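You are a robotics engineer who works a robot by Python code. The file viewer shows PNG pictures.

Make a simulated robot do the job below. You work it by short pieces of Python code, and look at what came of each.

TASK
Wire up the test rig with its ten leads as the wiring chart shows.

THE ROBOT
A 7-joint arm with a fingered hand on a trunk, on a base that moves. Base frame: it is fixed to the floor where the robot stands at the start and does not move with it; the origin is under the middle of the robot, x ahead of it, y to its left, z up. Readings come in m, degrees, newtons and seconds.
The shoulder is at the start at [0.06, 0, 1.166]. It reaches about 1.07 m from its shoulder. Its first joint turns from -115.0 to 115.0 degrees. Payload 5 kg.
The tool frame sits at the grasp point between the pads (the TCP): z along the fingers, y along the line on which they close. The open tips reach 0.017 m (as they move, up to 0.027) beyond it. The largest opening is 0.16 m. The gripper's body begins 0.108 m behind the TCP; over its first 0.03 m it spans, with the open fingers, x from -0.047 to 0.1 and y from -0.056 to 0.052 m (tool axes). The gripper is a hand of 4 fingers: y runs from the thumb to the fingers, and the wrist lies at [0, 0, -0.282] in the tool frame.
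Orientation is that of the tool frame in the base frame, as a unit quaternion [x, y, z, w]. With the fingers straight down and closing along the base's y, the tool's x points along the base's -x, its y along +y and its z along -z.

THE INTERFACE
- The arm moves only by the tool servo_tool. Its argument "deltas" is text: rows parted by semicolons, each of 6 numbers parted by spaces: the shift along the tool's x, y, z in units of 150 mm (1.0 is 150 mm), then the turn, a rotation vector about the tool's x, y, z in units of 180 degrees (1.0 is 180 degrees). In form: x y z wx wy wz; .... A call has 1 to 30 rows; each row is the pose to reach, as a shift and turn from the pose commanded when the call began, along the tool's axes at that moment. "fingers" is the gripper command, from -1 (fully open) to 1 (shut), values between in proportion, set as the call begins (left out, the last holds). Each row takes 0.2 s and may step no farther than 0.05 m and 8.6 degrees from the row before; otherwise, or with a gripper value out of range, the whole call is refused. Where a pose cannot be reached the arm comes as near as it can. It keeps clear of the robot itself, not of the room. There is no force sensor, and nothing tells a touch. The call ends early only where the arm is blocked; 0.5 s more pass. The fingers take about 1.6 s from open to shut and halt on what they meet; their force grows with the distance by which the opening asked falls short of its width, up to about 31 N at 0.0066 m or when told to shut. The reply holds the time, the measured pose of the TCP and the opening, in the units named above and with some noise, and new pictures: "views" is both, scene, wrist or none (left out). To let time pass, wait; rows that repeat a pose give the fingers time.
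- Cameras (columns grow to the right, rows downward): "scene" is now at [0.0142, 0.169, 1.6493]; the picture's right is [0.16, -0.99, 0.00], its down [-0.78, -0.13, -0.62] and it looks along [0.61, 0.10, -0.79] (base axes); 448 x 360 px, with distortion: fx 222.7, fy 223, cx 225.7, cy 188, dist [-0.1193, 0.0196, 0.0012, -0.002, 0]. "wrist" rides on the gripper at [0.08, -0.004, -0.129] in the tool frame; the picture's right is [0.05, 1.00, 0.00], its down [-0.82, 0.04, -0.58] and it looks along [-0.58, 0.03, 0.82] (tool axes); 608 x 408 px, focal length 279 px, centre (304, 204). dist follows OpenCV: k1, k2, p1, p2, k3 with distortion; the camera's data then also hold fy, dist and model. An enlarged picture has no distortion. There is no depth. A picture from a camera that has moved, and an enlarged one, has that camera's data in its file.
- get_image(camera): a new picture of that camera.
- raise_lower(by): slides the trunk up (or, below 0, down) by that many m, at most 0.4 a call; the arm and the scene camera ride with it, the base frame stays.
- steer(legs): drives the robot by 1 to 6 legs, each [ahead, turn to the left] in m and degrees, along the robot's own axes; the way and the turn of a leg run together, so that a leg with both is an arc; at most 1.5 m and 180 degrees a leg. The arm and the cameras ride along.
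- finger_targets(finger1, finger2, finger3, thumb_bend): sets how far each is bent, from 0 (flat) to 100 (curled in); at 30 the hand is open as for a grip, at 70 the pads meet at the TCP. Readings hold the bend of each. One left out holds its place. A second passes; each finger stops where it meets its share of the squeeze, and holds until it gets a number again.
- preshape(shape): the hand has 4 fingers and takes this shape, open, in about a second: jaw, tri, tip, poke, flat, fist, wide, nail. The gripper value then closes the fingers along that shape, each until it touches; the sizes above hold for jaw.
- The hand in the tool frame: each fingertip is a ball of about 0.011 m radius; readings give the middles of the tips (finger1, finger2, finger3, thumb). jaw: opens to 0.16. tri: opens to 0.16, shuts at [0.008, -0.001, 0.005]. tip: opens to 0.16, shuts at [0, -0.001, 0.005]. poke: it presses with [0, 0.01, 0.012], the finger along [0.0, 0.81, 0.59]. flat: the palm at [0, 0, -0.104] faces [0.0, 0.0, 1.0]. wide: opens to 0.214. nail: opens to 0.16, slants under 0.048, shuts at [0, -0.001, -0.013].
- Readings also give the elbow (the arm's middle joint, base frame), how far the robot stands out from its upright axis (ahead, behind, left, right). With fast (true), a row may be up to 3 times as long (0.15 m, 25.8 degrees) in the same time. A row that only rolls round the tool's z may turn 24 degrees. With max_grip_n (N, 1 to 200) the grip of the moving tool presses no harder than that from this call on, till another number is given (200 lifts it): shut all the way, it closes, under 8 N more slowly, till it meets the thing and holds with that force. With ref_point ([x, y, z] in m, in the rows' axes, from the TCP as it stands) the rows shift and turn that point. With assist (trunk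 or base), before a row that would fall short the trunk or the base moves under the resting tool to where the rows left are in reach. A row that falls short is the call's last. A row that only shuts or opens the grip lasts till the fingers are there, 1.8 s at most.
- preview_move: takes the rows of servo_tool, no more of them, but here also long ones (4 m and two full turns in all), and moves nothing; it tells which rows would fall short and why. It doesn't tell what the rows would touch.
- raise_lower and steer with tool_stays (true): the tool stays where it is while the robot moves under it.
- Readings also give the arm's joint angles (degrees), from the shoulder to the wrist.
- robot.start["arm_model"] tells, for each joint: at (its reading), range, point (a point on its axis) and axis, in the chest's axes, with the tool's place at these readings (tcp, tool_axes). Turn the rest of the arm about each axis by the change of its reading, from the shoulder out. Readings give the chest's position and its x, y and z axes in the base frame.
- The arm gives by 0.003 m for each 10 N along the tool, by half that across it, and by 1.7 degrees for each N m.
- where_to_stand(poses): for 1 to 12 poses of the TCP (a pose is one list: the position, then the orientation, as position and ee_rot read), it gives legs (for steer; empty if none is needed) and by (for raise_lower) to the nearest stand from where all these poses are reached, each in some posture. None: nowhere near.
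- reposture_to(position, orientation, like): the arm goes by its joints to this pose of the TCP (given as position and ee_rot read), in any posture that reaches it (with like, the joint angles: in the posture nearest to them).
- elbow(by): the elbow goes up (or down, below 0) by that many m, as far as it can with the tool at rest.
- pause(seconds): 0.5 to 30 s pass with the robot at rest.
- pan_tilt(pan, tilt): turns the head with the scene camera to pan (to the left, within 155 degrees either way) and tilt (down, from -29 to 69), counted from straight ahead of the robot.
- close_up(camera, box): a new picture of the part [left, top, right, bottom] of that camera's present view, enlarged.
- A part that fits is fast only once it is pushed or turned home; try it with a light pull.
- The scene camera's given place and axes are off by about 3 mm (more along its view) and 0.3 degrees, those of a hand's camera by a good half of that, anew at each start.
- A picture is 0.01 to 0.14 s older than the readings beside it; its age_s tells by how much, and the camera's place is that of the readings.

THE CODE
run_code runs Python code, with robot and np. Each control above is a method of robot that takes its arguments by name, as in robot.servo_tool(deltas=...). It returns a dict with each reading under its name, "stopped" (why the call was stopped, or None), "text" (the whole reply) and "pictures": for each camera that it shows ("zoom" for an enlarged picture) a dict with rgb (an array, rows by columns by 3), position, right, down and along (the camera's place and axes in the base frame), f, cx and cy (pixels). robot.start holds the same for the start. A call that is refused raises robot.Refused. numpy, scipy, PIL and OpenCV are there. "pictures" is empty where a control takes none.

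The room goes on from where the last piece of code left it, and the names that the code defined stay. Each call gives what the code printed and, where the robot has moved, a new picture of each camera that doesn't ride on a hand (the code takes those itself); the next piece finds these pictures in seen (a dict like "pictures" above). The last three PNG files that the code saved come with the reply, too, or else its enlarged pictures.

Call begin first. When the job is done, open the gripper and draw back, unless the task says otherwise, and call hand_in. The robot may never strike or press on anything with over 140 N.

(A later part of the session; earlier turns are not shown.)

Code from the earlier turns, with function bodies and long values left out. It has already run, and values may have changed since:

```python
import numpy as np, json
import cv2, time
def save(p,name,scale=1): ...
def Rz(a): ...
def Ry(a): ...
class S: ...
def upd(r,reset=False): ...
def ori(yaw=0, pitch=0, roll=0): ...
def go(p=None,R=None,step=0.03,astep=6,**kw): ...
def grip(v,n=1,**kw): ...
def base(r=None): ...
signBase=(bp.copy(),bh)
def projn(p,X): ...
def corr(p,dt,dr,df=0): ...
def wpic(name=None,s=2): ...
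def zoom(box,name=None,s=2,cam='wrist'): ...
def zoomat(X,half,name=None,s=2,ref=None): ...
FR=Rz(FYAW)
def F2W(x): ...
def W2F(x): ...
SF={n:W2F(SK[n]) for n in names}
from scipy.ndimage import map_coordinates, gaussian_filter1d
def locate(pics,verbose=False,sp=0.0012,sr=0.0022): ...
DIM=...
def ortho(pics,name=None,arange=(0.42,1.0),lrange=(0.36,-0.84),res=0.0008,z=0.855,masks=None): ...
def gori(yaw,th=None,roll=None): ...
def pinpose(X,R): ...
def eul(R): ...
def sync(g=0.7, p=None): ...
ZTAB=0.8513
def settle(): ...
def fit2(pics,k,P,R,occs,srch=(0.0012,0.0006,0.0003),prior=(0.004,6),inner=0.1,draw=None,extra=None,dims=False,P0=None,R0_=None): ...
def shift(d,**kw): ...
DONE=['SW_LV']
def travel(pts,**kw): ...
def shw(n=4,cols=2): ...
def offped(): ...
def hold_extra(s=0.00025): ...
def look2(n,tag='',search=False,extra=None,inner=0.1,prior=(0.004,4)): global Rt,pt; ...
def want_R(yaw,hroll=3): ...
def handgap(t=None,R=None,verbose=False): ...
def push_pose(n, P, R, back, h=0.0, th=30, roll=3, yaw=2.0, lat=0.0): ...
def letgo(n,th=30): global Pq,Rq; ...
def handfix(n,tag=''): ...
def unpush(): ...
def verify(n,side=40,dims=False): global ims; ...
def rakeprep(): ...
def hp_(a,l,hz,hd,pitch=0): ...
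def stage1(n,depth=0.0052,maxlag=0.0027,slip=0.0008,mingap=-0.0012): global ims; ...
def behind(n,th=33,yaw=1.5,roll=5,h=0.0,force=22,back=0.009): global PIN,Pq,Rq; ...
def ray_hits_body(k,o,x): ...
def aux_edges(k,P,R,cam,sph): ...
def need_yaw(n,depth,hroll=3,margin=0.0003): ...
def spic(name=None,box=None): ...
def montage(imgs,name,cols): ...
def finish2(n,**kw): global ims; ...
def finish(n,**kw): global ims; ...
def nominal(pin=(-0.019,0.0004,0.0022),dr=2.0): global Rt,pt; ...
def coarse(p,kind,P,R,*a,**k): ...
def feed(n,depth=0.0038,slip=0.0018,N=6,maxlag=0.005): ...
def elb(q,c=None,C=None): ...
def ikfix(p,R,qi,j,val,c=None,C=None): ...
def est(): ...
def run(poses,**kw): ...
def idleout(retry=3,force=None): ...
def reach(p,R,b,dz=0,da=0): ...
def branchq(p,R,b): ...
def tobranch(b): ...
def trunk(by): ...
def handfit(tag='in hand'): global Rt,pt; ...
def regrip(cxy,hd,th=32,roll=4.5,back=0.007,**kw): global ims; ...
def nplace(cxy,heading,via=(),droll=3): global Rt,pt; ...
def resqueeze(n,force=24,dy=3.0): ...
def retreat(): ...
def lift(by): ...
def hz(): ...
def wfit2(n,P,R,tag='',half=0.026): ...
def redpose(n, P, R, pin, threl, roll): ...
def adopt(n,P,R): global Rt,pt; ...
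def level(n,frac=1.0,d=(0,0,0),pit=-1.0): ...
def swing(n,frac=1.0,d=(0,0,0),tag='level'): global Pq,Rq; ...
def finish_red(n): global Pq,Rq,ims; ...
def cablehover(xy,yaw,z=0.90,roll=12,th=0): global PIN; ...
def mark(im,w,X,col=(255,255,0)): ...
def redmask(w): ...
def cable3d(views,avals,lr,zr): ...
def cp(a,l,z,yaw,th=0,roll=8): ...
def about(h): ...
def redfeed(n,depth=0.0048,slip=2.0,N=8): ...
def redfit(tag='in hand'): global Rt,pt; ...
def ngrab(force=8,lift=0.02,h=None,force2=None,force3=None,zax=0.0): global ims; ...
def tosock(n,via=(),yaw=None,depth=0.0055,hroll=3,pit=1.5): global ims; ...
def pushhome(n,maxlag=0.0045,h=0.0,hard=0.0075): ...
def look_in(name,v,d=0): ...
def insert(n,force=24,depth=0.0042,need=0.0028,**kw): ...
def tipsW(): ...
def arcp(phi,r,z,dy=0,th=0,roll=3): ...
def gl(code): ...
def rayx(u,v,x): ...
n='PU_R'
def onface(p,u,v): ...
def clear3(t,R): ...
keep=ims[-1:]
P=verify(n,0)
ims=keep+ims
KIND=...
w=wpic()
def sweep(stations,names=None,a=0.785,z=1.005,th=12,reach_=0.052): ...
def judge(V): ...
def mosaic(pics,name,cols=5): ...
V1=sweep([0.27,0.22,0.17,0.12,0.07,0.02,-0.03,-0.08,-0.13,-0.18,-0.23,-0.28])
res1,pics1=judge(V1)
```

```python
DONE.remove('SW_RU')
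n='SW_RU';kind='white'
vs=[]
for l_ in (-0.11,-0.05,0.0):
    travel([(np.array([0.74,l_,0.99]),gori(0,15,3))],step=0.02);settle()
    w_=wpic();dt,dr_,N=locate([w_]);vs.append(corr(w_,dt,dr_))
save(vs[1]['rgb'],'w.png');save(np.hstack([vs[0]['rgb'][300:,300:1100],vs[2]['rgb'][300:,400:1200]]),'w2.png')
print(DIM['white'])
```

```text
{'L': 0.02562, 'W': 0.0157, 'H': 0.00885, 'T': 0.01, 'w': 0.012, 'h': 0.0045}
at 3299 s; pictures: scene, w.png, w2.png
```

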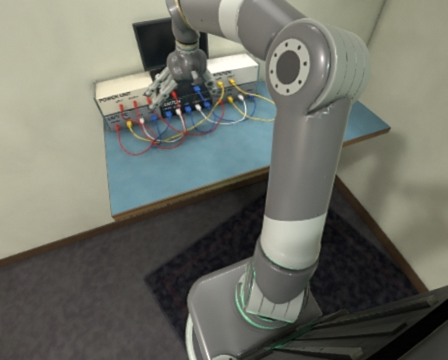

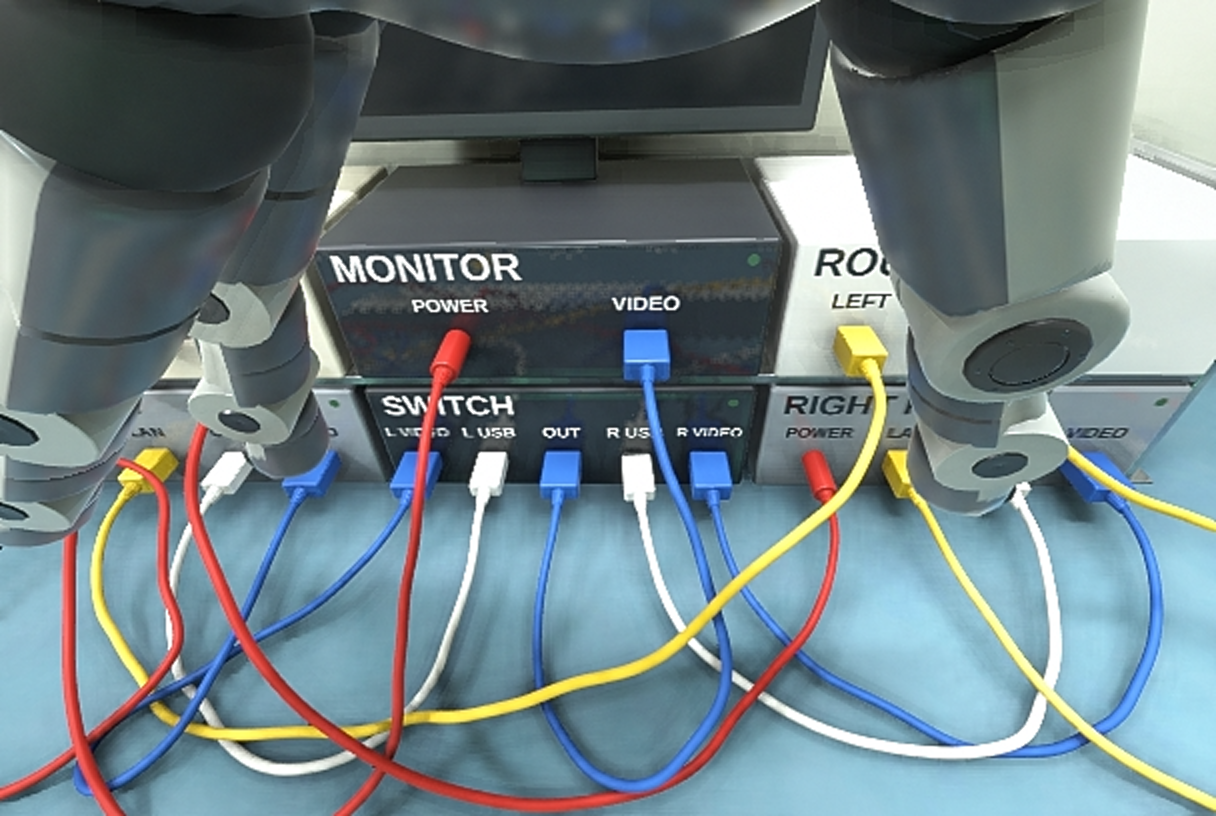

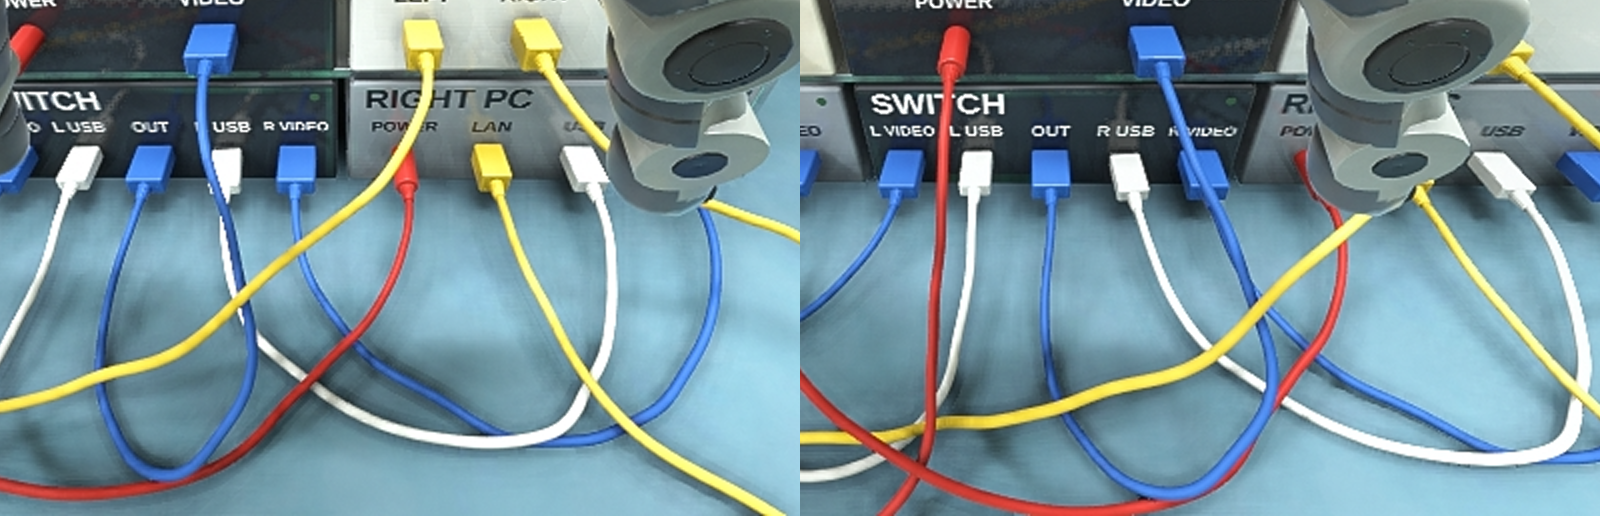

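```python
def cmask(w,c):
    im=w['rgb'].astype(int);r_,g_,b_=im[...,0],im[...,1],im[...,2]
    if c=='blue': return ((b_-g_>45)&(b_-r_>80)).astype(np.uint8)
    if c=='yel': return ((r_-b_>70)&(g_-b_>50)).astype(np.uint8)
    if c=='red': return ((r_-np.maximum(g_,b_))>50).astype(np.uint8)
    return ((im.min(-1)>185)&(abs(r_-b_)<30)).astype(np.uint8)
def cable3c(views,c,avals,lr,zr):
    dts=[cv2.distanceTransform(cmask(v,c),cv2.DIST_L2,3) for v in views];out=[]
    for a in avals:
        L,Z=np.meshgrid(np.arange(*lr,0.0005),np.arange(*zr,0.0005));X=np.stack([np.full(L.size,a),L.ravel(),Z.ravel()],1);sc=np.full(len(X),1e9)
        for v,d in zip(views,dts):
            u=projn(v,X);dep=(X-v['position'])@v['along'];sc=np.minimum(sc,map_coordinates(d,[u[:,1],u[:,0]],order=1)*dep/v['f'])
        i=sc.argmax();out.append(X[i]);print(c,(X[i]*1e3).round(1),round(sc[i]*1e3,1))
    return np.array(out)
CB=cable3c(vs,'blue',np.arange(0.81,0.69,-0.012),(-0.11,-0.05),(0.868,0.96))
CY=cable3c(vs[:2],'yel',np.arange(0.81,0.71,-0.012),(-0.16,0.0),(0.86,0.96))
CRd=cable3c(vs,'red',np.arange(0.81,0.70,-0.015),(0.01,0.07),(0.86,0.96))
print(F2W(SF[n]),F2W(SF['M_V']),DIM['blue'])
```

```text
blue [810.  -90.5 898. ] 4.2
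blue [798. -96. 873.] 2.2
blue [786.  -99.5 869. ] 2.2
blue [774.  -68.  937.5] 1.8
blue [762.  -74.5 927.5] 1.7
blue [750.  -78.5 921. ] 1.3
blue [738.  -81.  922.5] 0.3
blue [726.  -85.5 904.5] 1.7
blue [714.  -83.  890.5] 1.9
blue [702.  -68.5 870.5] 1.9
blue [690.  -54.5 888.5] 1.4
yel [ 810. -152.  953.] 1.8
yel [ 798.  -148.5  949.5] 1.8
yel [ 786.  -142.   943.5] 2.1
yel [ 774.  -134.5  940.5] 2.0
yel [ 762.  -123.   937.5] 1.8
yel [750. -99. 923.] 1.7
yel [738. -83. 916.] 1.8
yel [726. -67. 907.] 1.9
yel [714.   -4.  881.5] 2.1
red [810.  10. 860.] 0.0
red [795.  10. 860.] 0.0
red [780.  10. 860.] 0.0
red [765.   30.  930.5] 1.8
red [750.   29.5 921.5] 1.4
red [735.   30.5 911.5] 1.7
red [720.   30.5 898. ] 1.7
red [705.   57.5 886. ] 2.3
[ 0.85307824 -0.05308077  0.8744    ] [ 0.85313281 -0.05794947  0.9524    ] {'L': 0.02643, 'W': 0.01985, 'H': 0.01077, 'T': 0.009, 'w': 0.014, 'h': 0.0045}
at 3299 s; pictures: none, as the robot has not moved
```

```python
n='SW_RU';kind='white';PIN=np.array([0,0.0,0.0055])
Pq=np.array([-0.002,-0.0002,0.0003]);Rq=Rz(4.3)@Ry(-2.5)
pp=dict(th=40,yaw=8,roll=6)
pF,RF=push_pose(n,Pq,Rq,0.011,0.012,**pp)
def along(d): return (pF+RF@[0,0,-d],RF)
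travel([(np.array([0.72,-0.05,1.02]),gori(4,28,5)),along(0.15)],step=0.015)
upd(robot.preshape(shape='tip'));grip(0.55,2,max_grip_n=200);print(S.last['bend'])
travel([along(0.085)],step=0.008);settle();sync(0.8)
w=wpic();save(w['rgb'],'w0.png');est()
spic('s.png',box=[140,60,240,140]);
```

```text
[5.0, 62.0, 1.0, 61.0]
q [58.0, 13.8, 49.1, 105.4, 6.0, 34.9, -128.9] elbow [ 0.211 -0.081  1.29 ] p [ 0.758 -0.071  0.956]
at 3308 s; pictures: scene, w0.png, s.png
```

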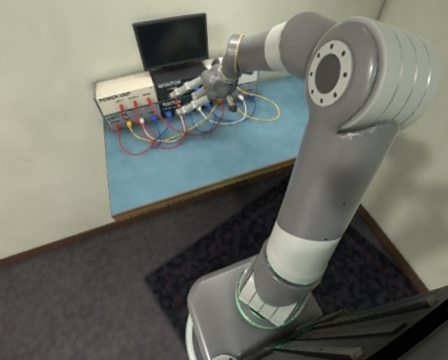

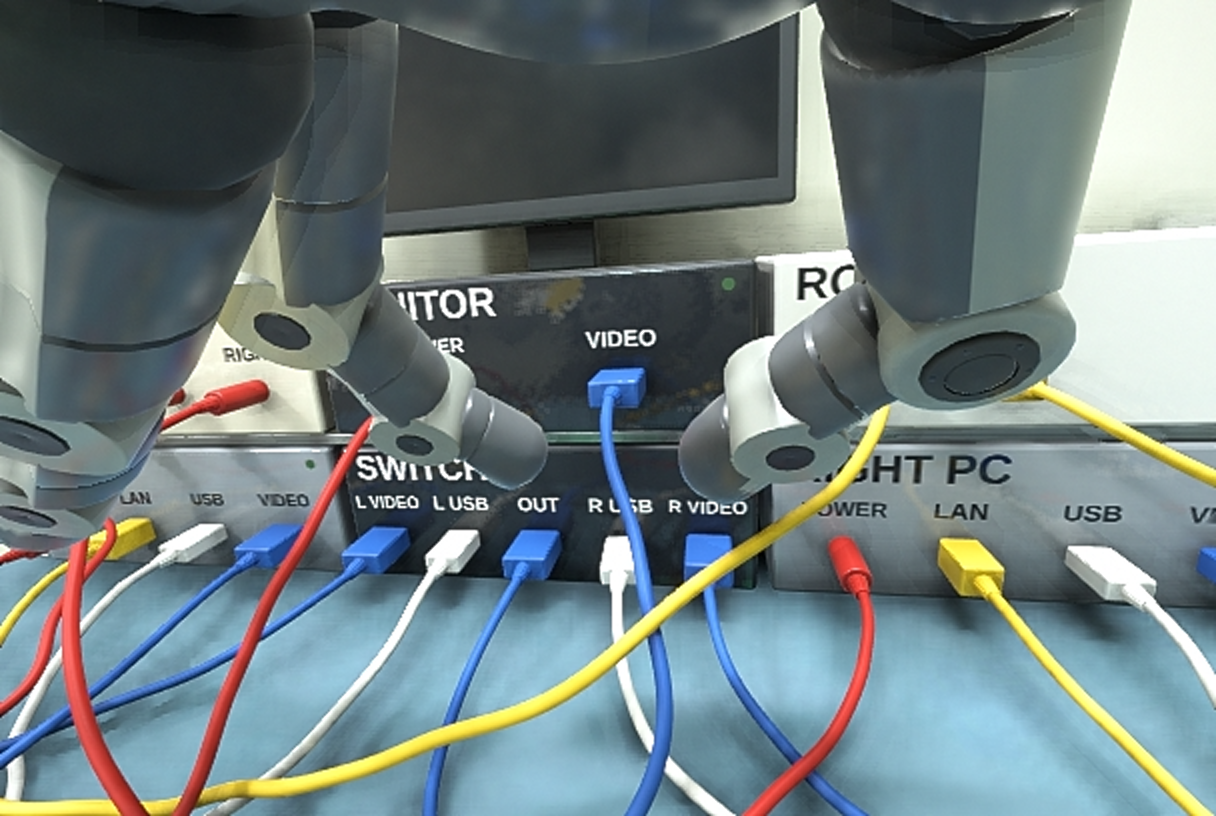

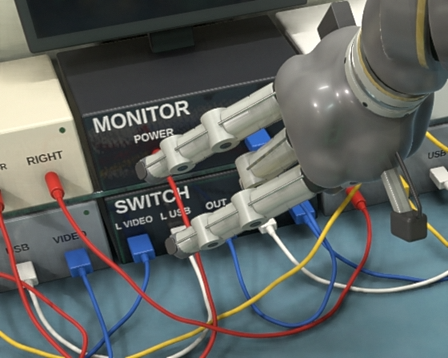

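```python
travel([along(0.045)],step=0.005);settle()
w=wpic();save(w['rgb'],'w0.png')
grip(0.75,2,max_grip_n=200)
travel([along(0.018)],step=0.005);settle()
w=wpic();save(w['rgb'],'w.png');est()
spic('s.png',box=[150,70,230,134]);
```

```text
q [47.4, 22.3, 42.4, 103.3, -0.3, 26.5, -119.9] elbow [ 0.26  -0.113  1.268] p [ 0.8   -0.06   0.903]
at 3314 s; pictures: scene, w0.png, w.png, s.png
```

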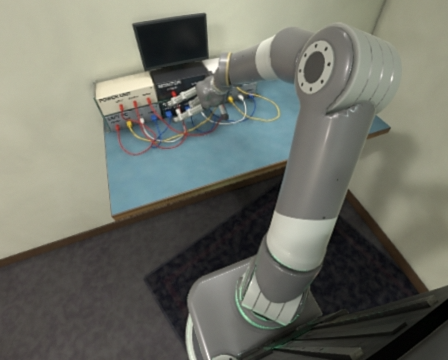

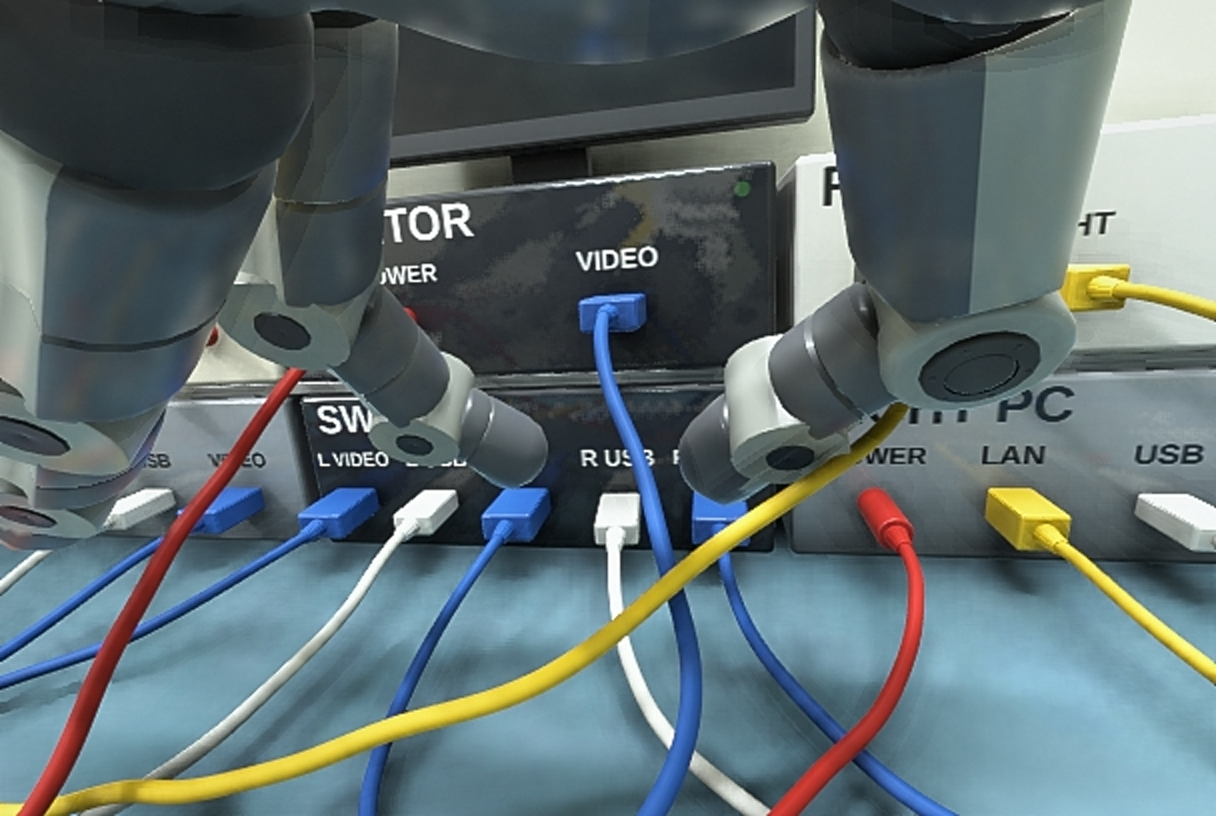

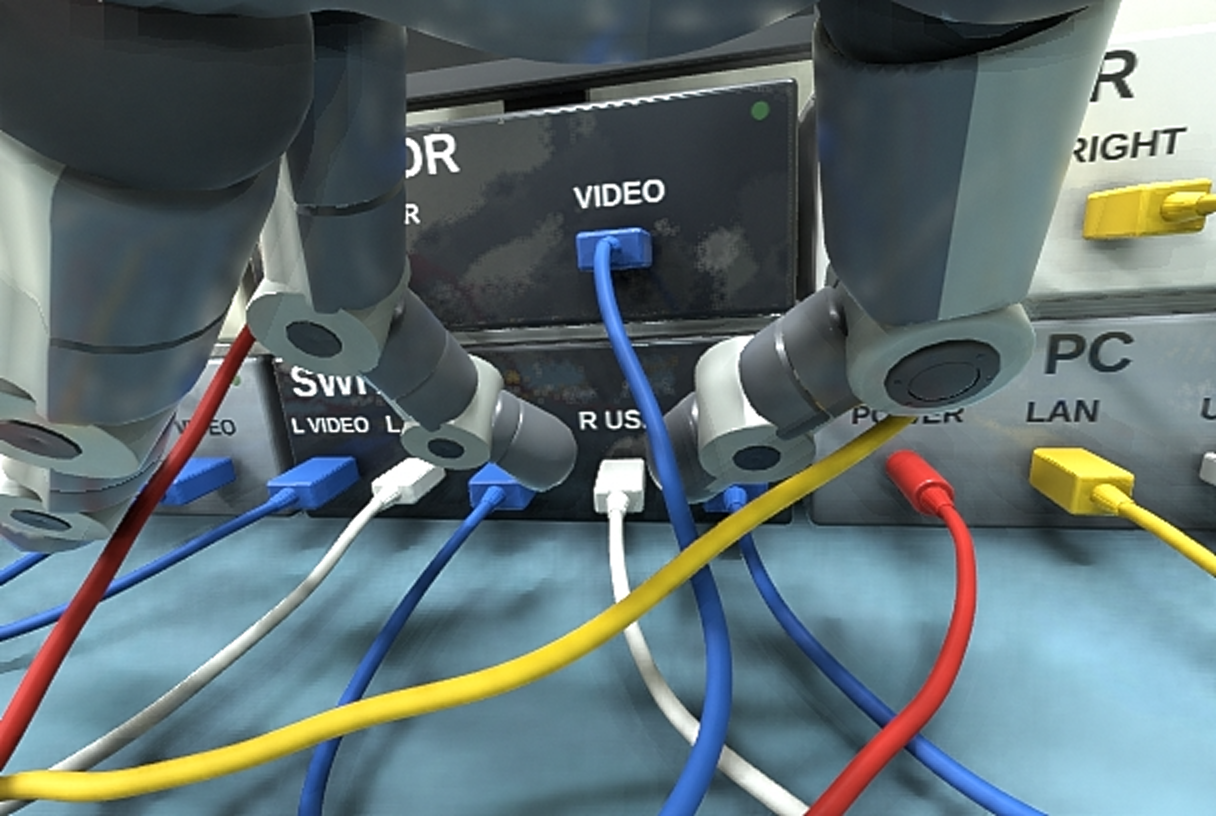

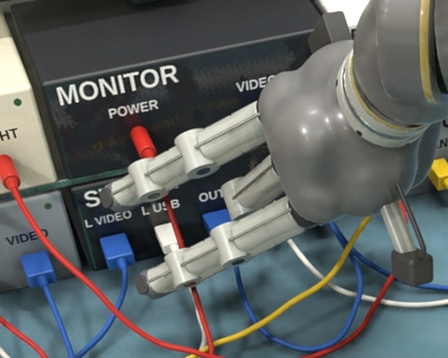

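```python
ims=[];behind(n,**pp);shw();est()
w=wpic();save(w['rgb'],'w.png');print(S.last['bend'])
```

```text
behind tip [8.72 0.53 0.52] ypr [ 4.  -3.3 -0.5] PIN [-37.6  -0.7  12.9] lag [-0.9 -1.3 -0.6] f3 30.2 inl 88/94 sd 0.5 N 16
placed PIN [-36.7  -1.3  -0.6] lag [-1.   1.3  1.4] gap 20.3 [[-0.0001, 0.0179, 0.0059], [-0.0007, -0.0209, 0.0047]]
q [43.6, 26.1, 39.6, 102.1, -2.2, 23.2, -117.4] elbow [ 0.282 -0.118  1.255] p [ 0.814 -0.058  0.875]
[4.0, 70.0, 0.0, 69.0]
at 3324 s; pictures: scene, a.png, w.png
```

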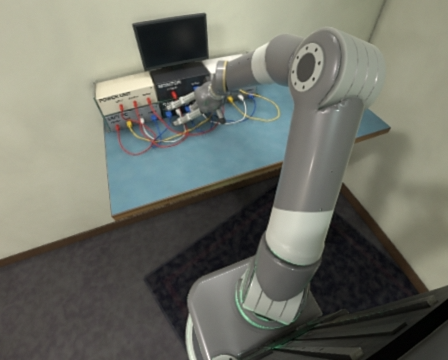

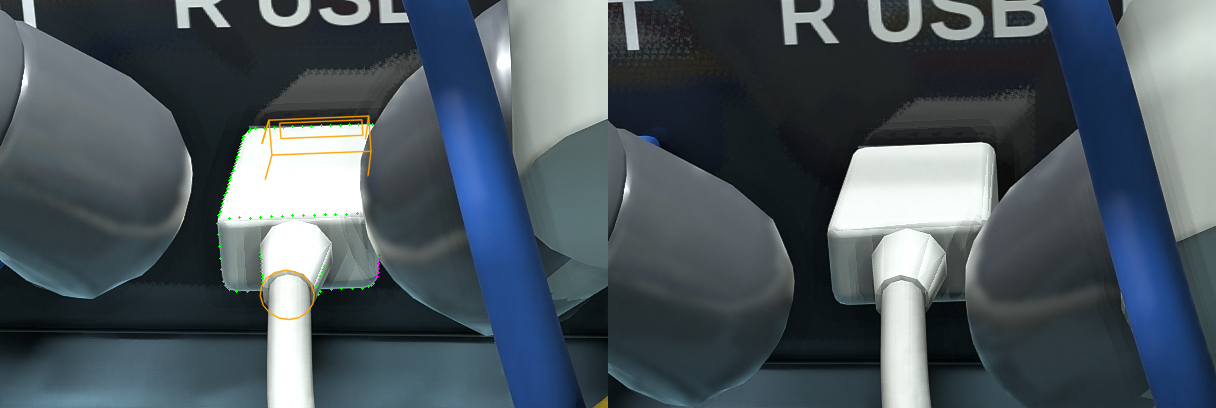

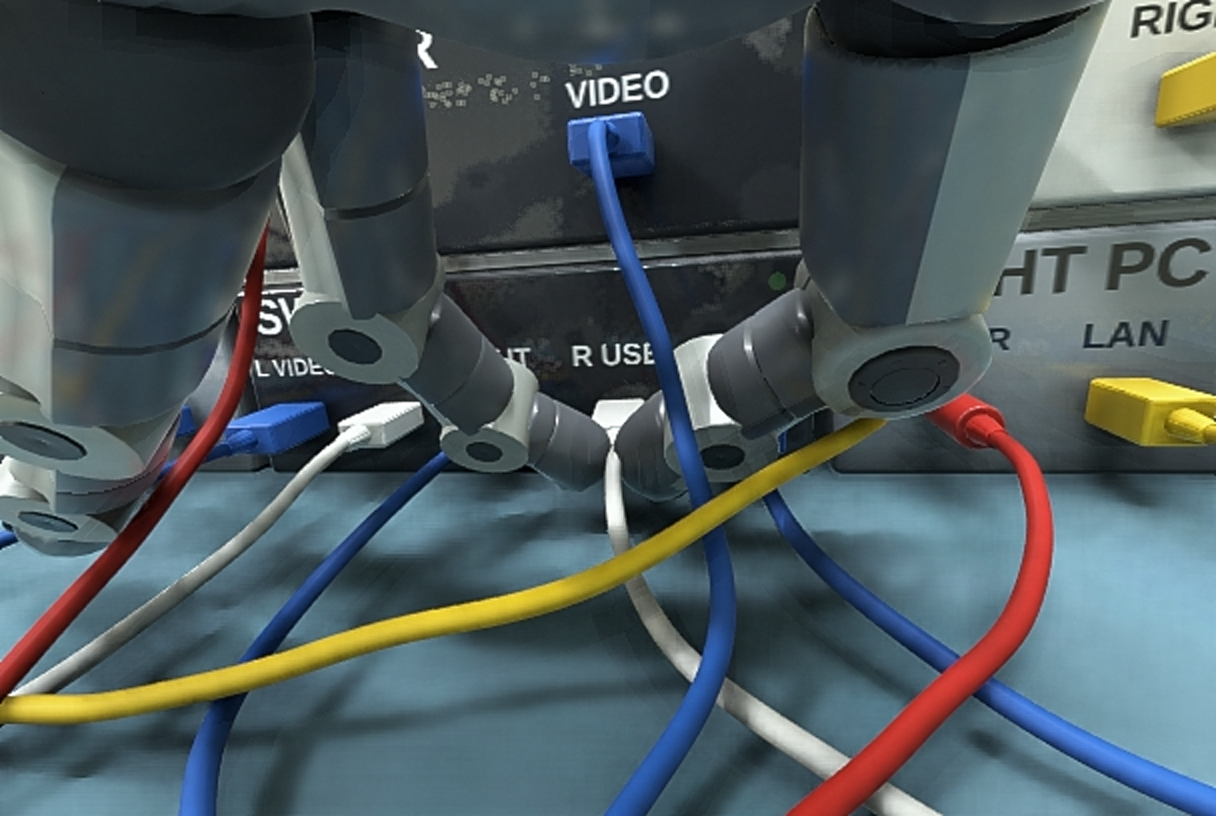

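```python
ims=[]
X_=S.p+S.R@PIN
go(*pinpose(X_+[0,0.001,0],FR@gori(5,42,6)),step=0.002,astep=1.5)
pushhome(n);keep=ims[-1:];
shift([S.lag[0]+0.0008,S.lag[1]*0.7,S.lag[2]*0.7]);grip(0.75,2,max_grip_n=200)
go(S.p+S.R@[0,0,-0.02],step=0.005)
P=verify(n,0);ims=keep+ims;shw();est()
```

```text
start PIN [-35.3  -2.1  -1.9] lag [0.4 0.8 1.6] gap 22.0 [[0.0004, 0.0097, 0.0055], [0.0002, -0.0128, 0.0037]]
l0 PIN [-35.3  -0.9  -1.6] lag [-0.   0.5  0.6] gap 22.1 [[0.0004, 0.0097, 0.0055], [0.0002, -0.0128, 0.0037]]
p0 PIN [-35.   -0.5  -1.6] lag [-1.7  0.5 -0.2] gap 21.7 [[0.0004, 0.0097, 0.0055], [0.0002, -0.0128, 0.0037]]
p1 PIN [-34.4  -1.1  -0.7] lag [-3.1 -0.3 -0.1] gap 21.2 [[0.0004, 0.0097, 0.0055], [-0.0004, -0.0121, 0.0031]]
p2 PIN [-33.3  -0.9  -0.2] lag [-4.  -0.7  0. ] gap 20.1 [[0.0004, 0.0097, 0.0055], [-0.0004, -0.0121, 0.0031]]
p3 PIN [-32.8  -0.    0.1] lag [-5.5 -0.2  0.2] gap 19.5 [[0.0004, 0.0097, 0.0055], [-0.0004, -0.0121, 0.0031]]
bottomed
locate n 16 rms 0.8 [-0.19  0.34 -0.67] [-0.08 -0.01 -0.04]
SW_RU shoulder [-0.31  0.27  0.45] [-0.2  0.3 -2. ] {'n': 120, 'inl': 117, 'rms': 0.051, 'sd': 0.3}
q [43.4, 22.2, 39.0, 105.0, -0.4, 20.5, -113.6] elbow [ 0.266 -0.099  1.27 ] p [ 0.804 -0.057  0.893]
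at 3335 s; pictures: scene, a.png
```

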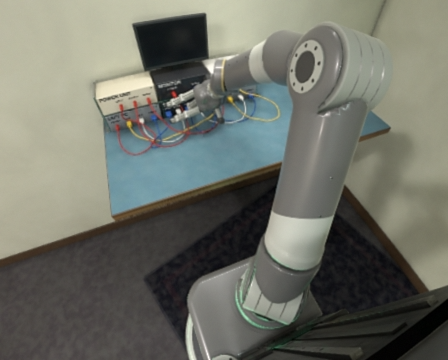

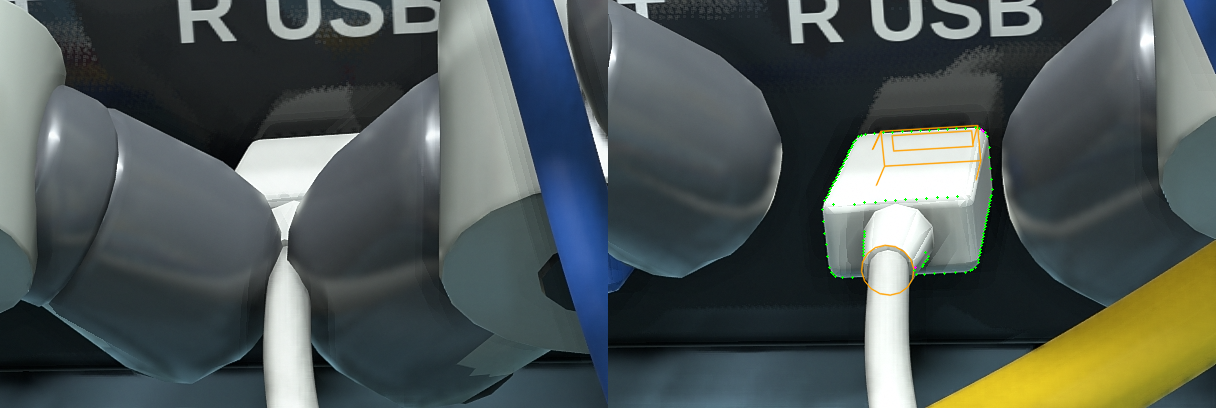

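```python
DONE.append('SW_RU')
travel([along(0.02),along(0.04)],step=0.005,astep=2);grip(0.5,2,max_grip_n=200)
travel([along(0.09)],step=0.005);settle()
w=wpic();save(w['rgb'],'w0.png')
travel([along(0.14)],step=0.01);upd(robot.preshape(shape='nail'))
V2=sweep([-0.18,-0.13,-0.08,-0.03,0.02,0.07,0.12],names=['SW_LV','SW_LU','SW_O','SW_RU','SW_RV','M_P','M_V','R_L','RP_P','LP_V','PU_R'],a=0.79,z=1.005,th=8)
res2,pics2=judge(V2);mosaic(pics2,'m.png',4);est()
```

```text
SW_LV  2 shoulder [-0.6  0.3  0.2] [-1.3 -2.5 -0.5] 250/281
SW_LU  2 shoulder [-0.4  0.2  0.4] [-0.  -0.1 -1.1] 176/226
SW_O   2 shoulder [-0.4  0.3  0.5] [-0.1 -0.9 -0.5] 257/276
SW_RU  2 shoulder [-0.4  0.2  0.5] [ 0.2  0.7 -0.9] 182/219
SW_RV  2 shoulder [-0.5 -0.2  0.2] [ 2.5 -0.4  1.7] 240/268
M_P    2 shoulder [-0.4 -0.1  0.4] [ 2.7 -4.5 -0.1] 221/230
M_V    2 shoulder [-0.1  0.2  0.1] [ 0.5 -0.5 -0.2] 268/278
R_L    2 shoulder [-0.2  0.3 -0.1] [-0.9 -2.2  0.7] 235/244
RP_P   2 shoulder [0.1 0.2 0.5] [-0.1  0.3  0. ] 192/205
LP_V   1 shoulder [-0.2  0.1  0.1] [ 0.2 -2.2 -0.9] 119/137
PU_R   1 shoulder [ 0.9  0.2 -0.3] [ 0.8 -0.1 -0. ] 111/111
q [7.5, 36.9, 33.6, 53.4, -51.7, 103.5, -102.6] elbow [ 0.379 -0.012  1.211] p [0.79  0.12  1.005]
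at 3354 s; pictures: scene, w0.png, m.png
```

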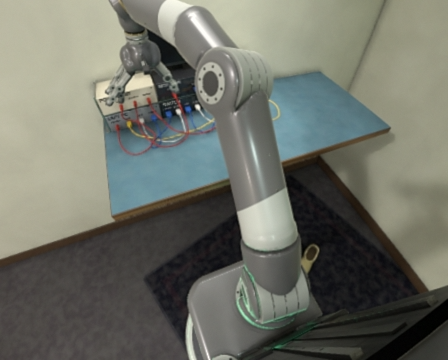

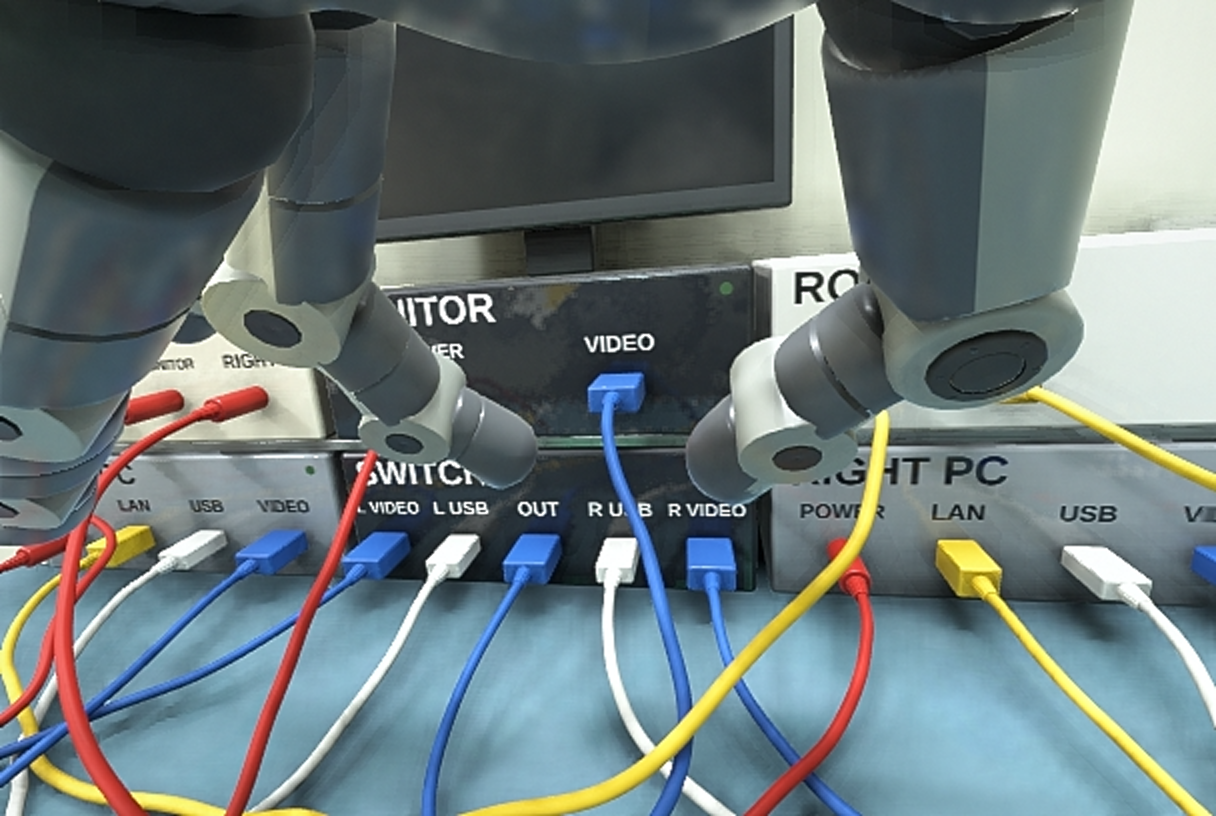

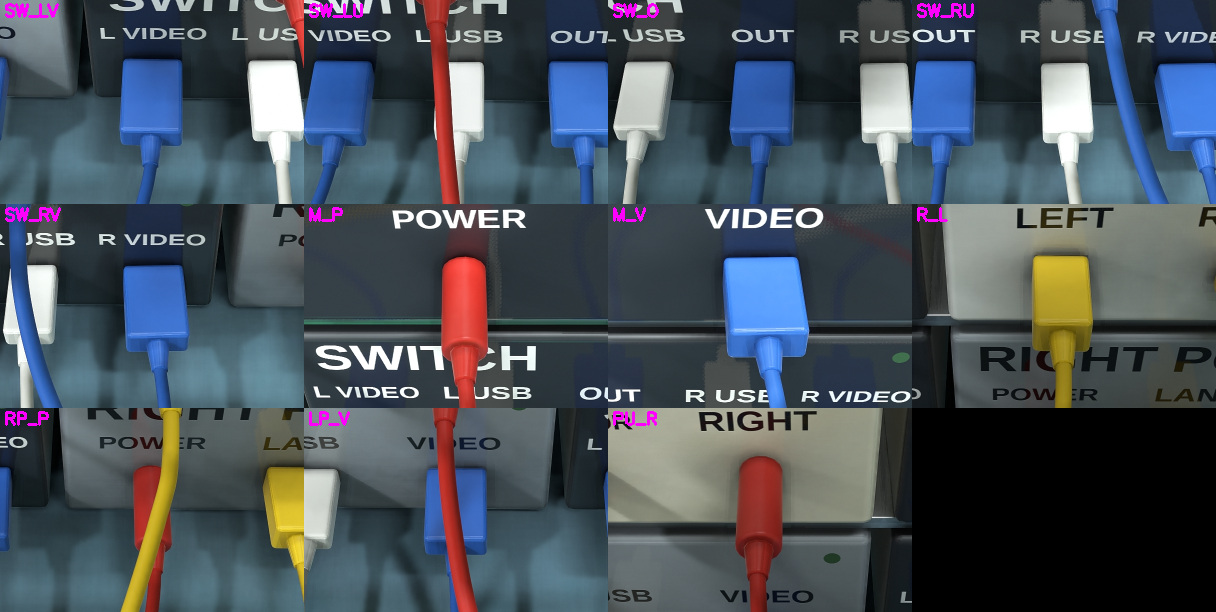

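```python
n='M_P';kind='red';ims=[]
Pq=np.array([-0.0004,-0.0001,0.0004]);Rq=Rz(2.7)@Ry(-4.5)
travel([(np.array([0.77,0.04,1.02]),FR@gori(1.5,30,5))],step=0.02)
print(finish2(n));est()
```

```text
behind tip [9.58 0.46 0.84] ypr [ 2.7 -4.1  0. ] PIN [-37.    1.7  12.8] lag [ 0.1  1.3 -0.1] f3 23.1 inl 112/112 sd 0.4 N 42
placed PIN [-36.2  -1.   -2.1] lag [-0.2  0.6  0.4] gap 13.2 [[-0.0002, 0.019, 0.0062], [-0.0004, -0.0206, 0.0041]]
start PIN [-36.3  -1.   -2. ] lag [-0.4  0.6  0.4] gap 14.8 [[0.0001, 0.01, 0.007], [0.0003, -0.0132, 0.0041]]
l0 PIN [-36.1  -1.3  -0.4] lag [-0.6 -0.3  0.6] gap 14.6 [[0.0001, 0.01, 0.007], [0.0003, -0.0132, 0.0041]]
p0 PIN [-35.8  -0.8  -0.3] lag [-2.2 -0.5  0.5] gap 14.2 [[0.0, 0.0092, 0.0059], [0.0003, -0.0132, 0.0041]]
p1 PIN [-34.9   0.2  -0.5] lag [-3.3  0.1  0.2] gap 13.1 [[0.0, 0.0092, 0.0059], [0.0003, -0.0132, 0.0041]]
p2 PIN [-34.4  -0.2   0.1] lag [-4.9 -0.2  0.6] gap 12.6 [[0.0, 0.0092, 0.0059], [0.0003, -0.0132, 0.0041]]
p3 PIN [-34.   -0.2   0. ] lag [-6.5 -0.2  0.5] gap 12.1 [[0.0, 0.0092, 0.0059], [0.0003, -0.0132, 0.0041]]
bottomed
locate n 43 rms 0.77 [-0.18  1.05 -0.48] [ 0.09 -0.08 -0.04]
M_P shoulder [-0.02  0.19  0.62] [-0.2  0.1  0. ] {'n': 111, 'inl': 109, 'rms': 0.046, 'sd': 0.37}
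True
q [32.7, 20.7, 42.0, 90.4, -28.7, 47.8, -90.1] elbow [ 0.275 -0.067  1.272] p [0.808 0.031 0.975]
at 3378 s; pictures: scene, a.png
```

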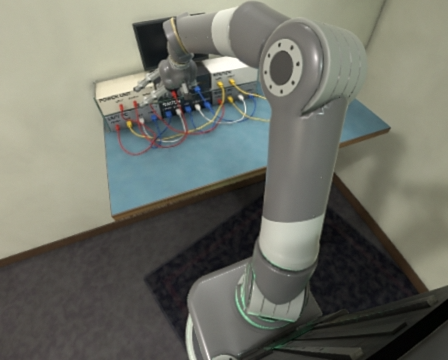

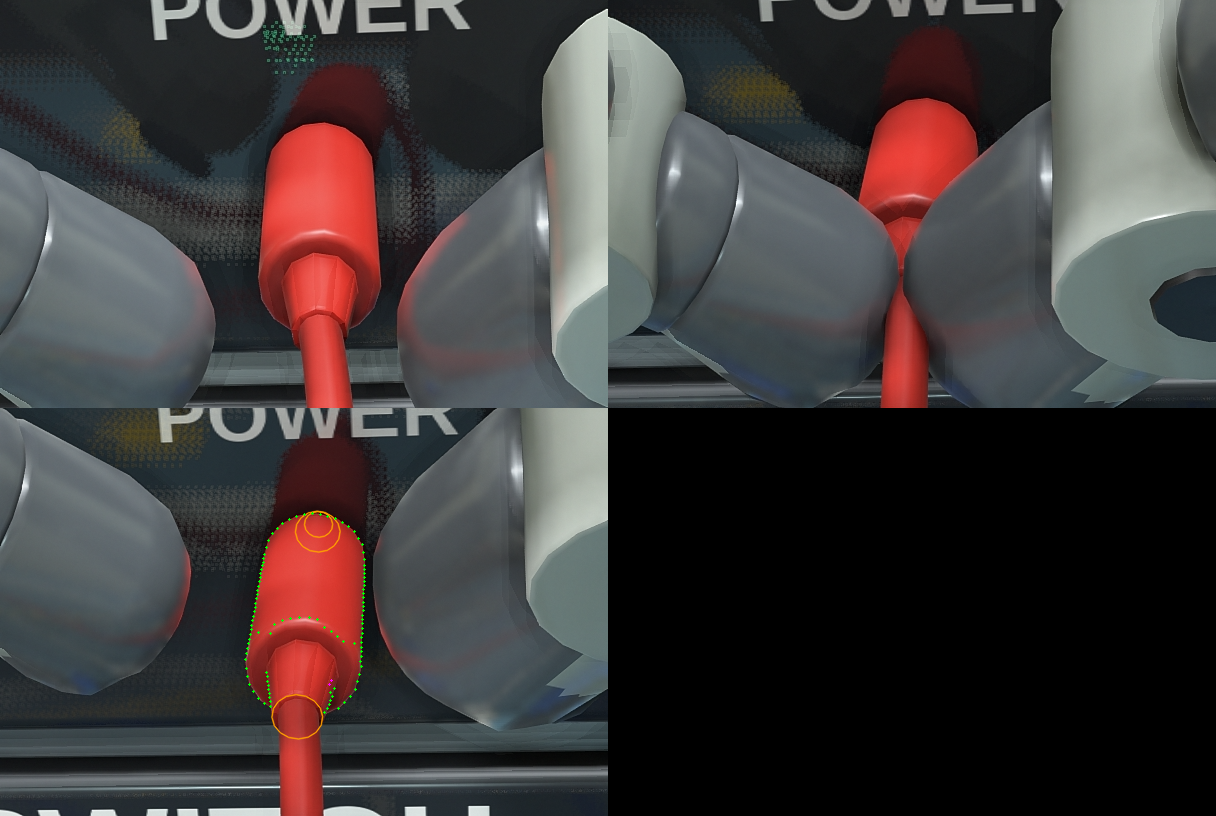

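```python
retreat()
OV=[]
for l_ in (0.17,0.0,-0.17):
    travel([(np.array([0.70,l_,1.06]),gori(0,0,0))],step=0.025);settle()
    w_=wpic();dt,dr_,N=locate([w_]);OV.append(corr(w_,dt,dr_))
save(OV[0]['rgb'],'w0.png');save(OV[2]['rgb'],'w2.png')
ims_=[ortho([v],None,arange=(0.54,0.87),lrange=lr,res=0.0005,z=ZTAB+0.003) for v,lr in zip(OV,((0.33,0.085),(0.085,-0.085),(-0.085,-0.40)))]
o=np.hstack(ims_)
for a_,c_ in ((0.598,(0,255,255)),(0.555,(255,128,0))):
    cv2.rectangle(o,(int((0.33-0.1885)/0.0005),int((0.87-a_-0.192)/0.0005)),(int((0.33+0.2365)/0.0005),int((0.87-a_)/0.0005)),c_,1)
save(o,'a.png');est()
```

```text
q [34.1, 31.5, 32.9, 52.5, -60.3, 124.5, -141.4] elbow [ 0.327 -0.114  1.229] p [ 0.7  -0.17  1.06]
at 3387 s; pictures: scene, w0.png, w2.png, a.png
```

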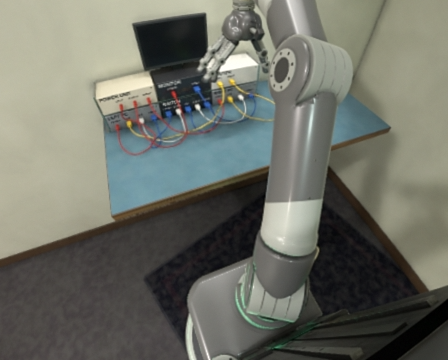

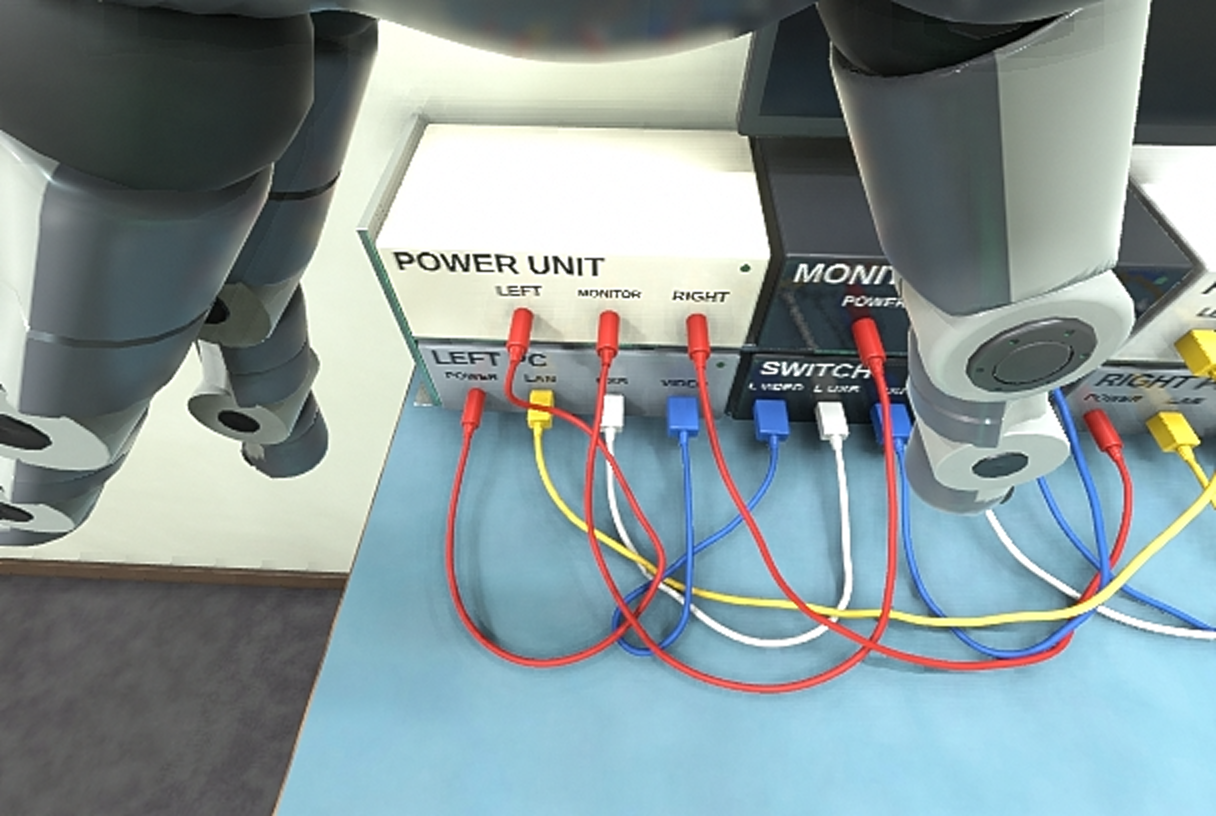

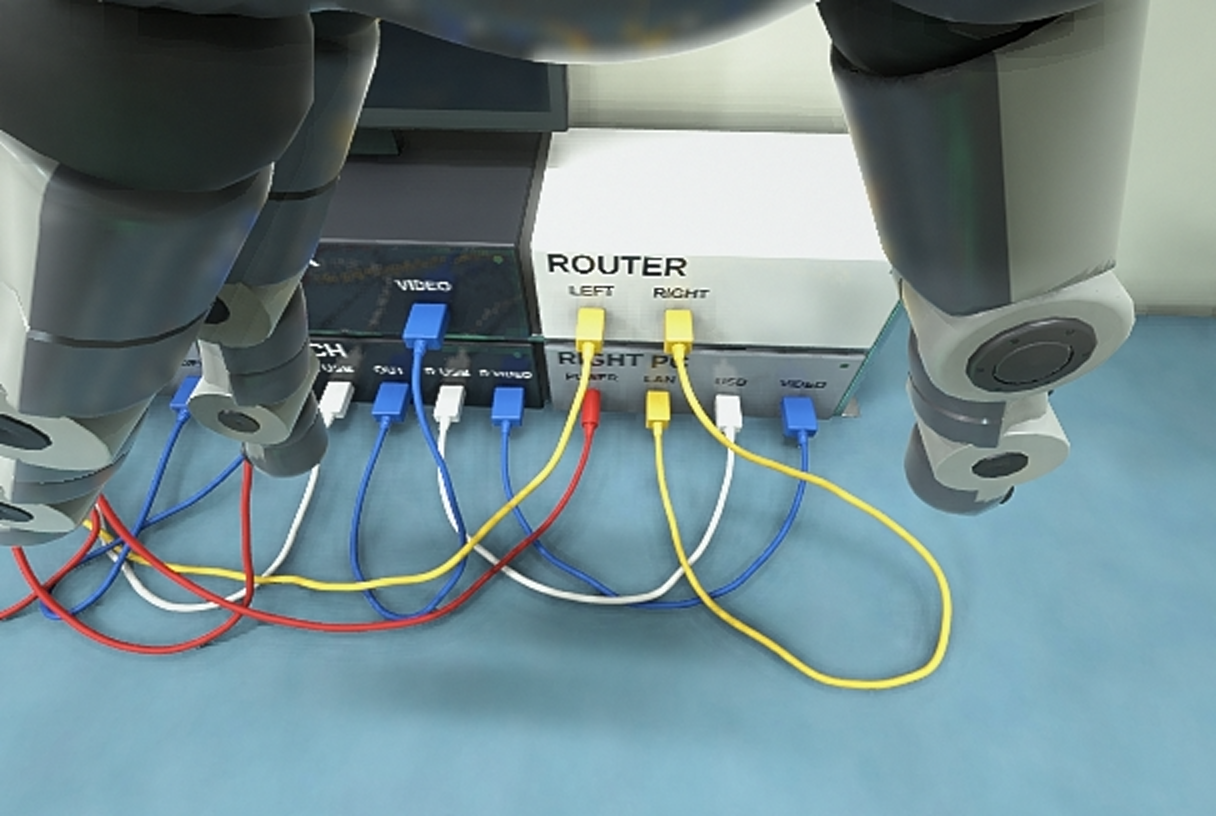

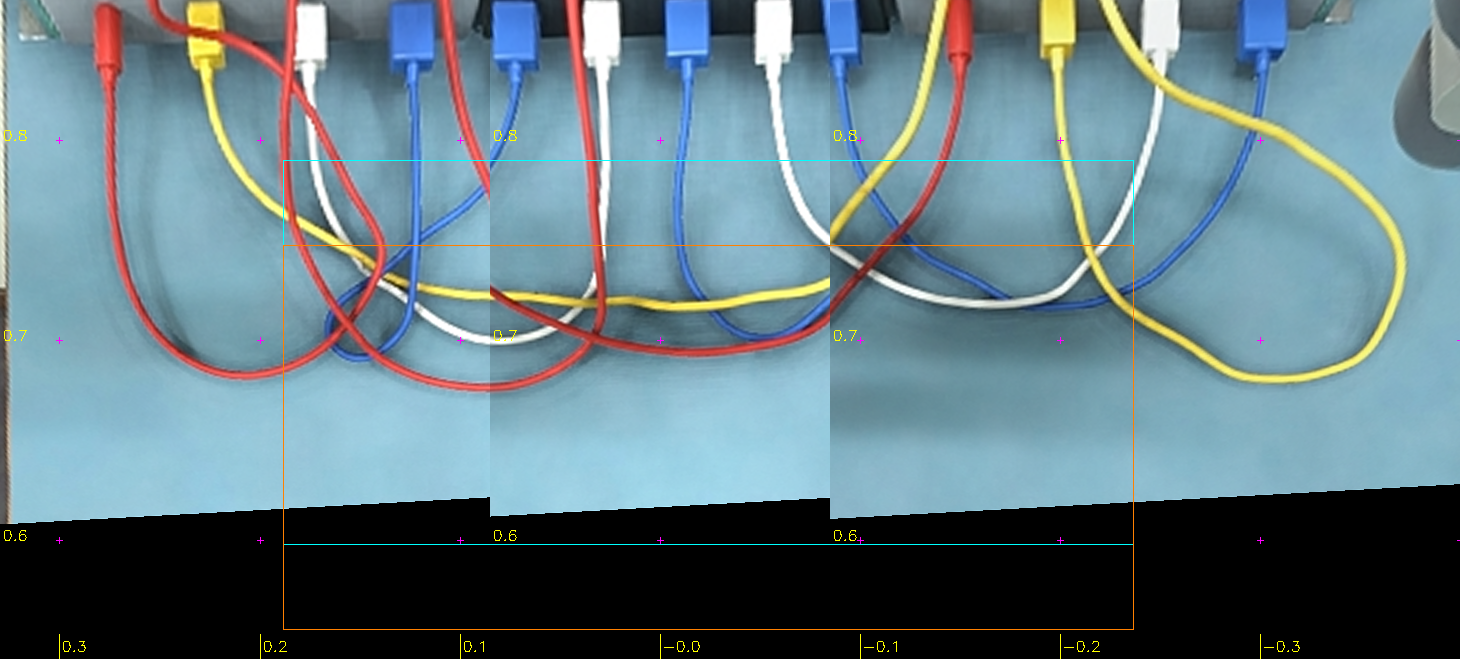

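```python
travel([(np.array([0.60,-0.10,1.10]),gori(-45,0,0)),(np.array([0.56,-0.02,1.12]),gori(-90,0,0))],step=0.03)
upd(robot.preshape(shape='jaw'));grip(0.0,2,max_grip_n=200)
lift(0.218);lift(0.215)
travel([(np.array([0.62,-0.01,1.28]),Ry(15)@ori(-90))],step=0.03);est()
r=robot.pan_tilt(pan=0,tilt=55);upd(r);print(r['text'])
```

```text
trunk [-0.747, 0.243] None [ 0.562 -0.022  1.338]
trunk [-0.962, 0.028] None [ 0.561 -0.022  1.552]
q [25.8, 29.2, 32.9, 90.6, -43.0, 96.0, -18.6] elbow [ 0.328 -0.074  1.674] p [ 0.62 -0.01  1.28]
clock: 3404.8
position: [0.4623, 0.4143, 1.2794]
ee_rot: [0.395, 0.909, -0.12, -0.053]
gripper_width: 0.0788
shape: jaw
bend: [50.0, 50.0, 50.0, 51.0]
fingertips: [[0.0296, 0.0494, 0.0064], [-0.0002, 0.0496, 0.006], [-0.0293, 0.0503, 0.0062], [0.0, -0.0519, 0.0039]]
joint angles: [25.8, 29.2, 32.9, 90.6, -43.0, 96.1, -18.6]
elbow: [0.2906, 0.17, 1.6737]
trunk travel left (down, up): [-0.962, 0.028]
robot x, y, heading: [0.0447, 0.0417, 43.8]
stands out: [0.695, 0.302, 0.345, 0.345]
chest position: [0.0445, 0.0413, 1.3593]
chest axes: [[0.7252, 0.6885, -0.0001], [-0.6885, 0.7252, 0.0], [0.0, 0.0001, 1.0]]
head pan, tilt: [0.0, 54.9]
at 3405 s; pictures: scene
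```

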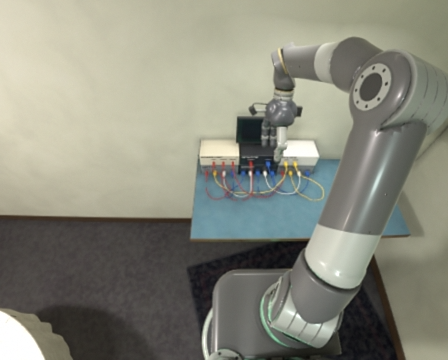

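```python
r=robot.steer(legs=[[-0.046,0],[0,103.1]]);upd(r,True);print(r['stopped'],base())
b_,h_=base();d_=signBase[0]-b_;print(np.degrees(np.arctan2(d_[1],d_[0])),np.linalg.norm(d_))
```

```text
None (array([ 0.01276952, -0.00096915,  0.        ]), 104.0)
103.61384937030302 0.460130285897375
at 3410 s; pictures: scene
```

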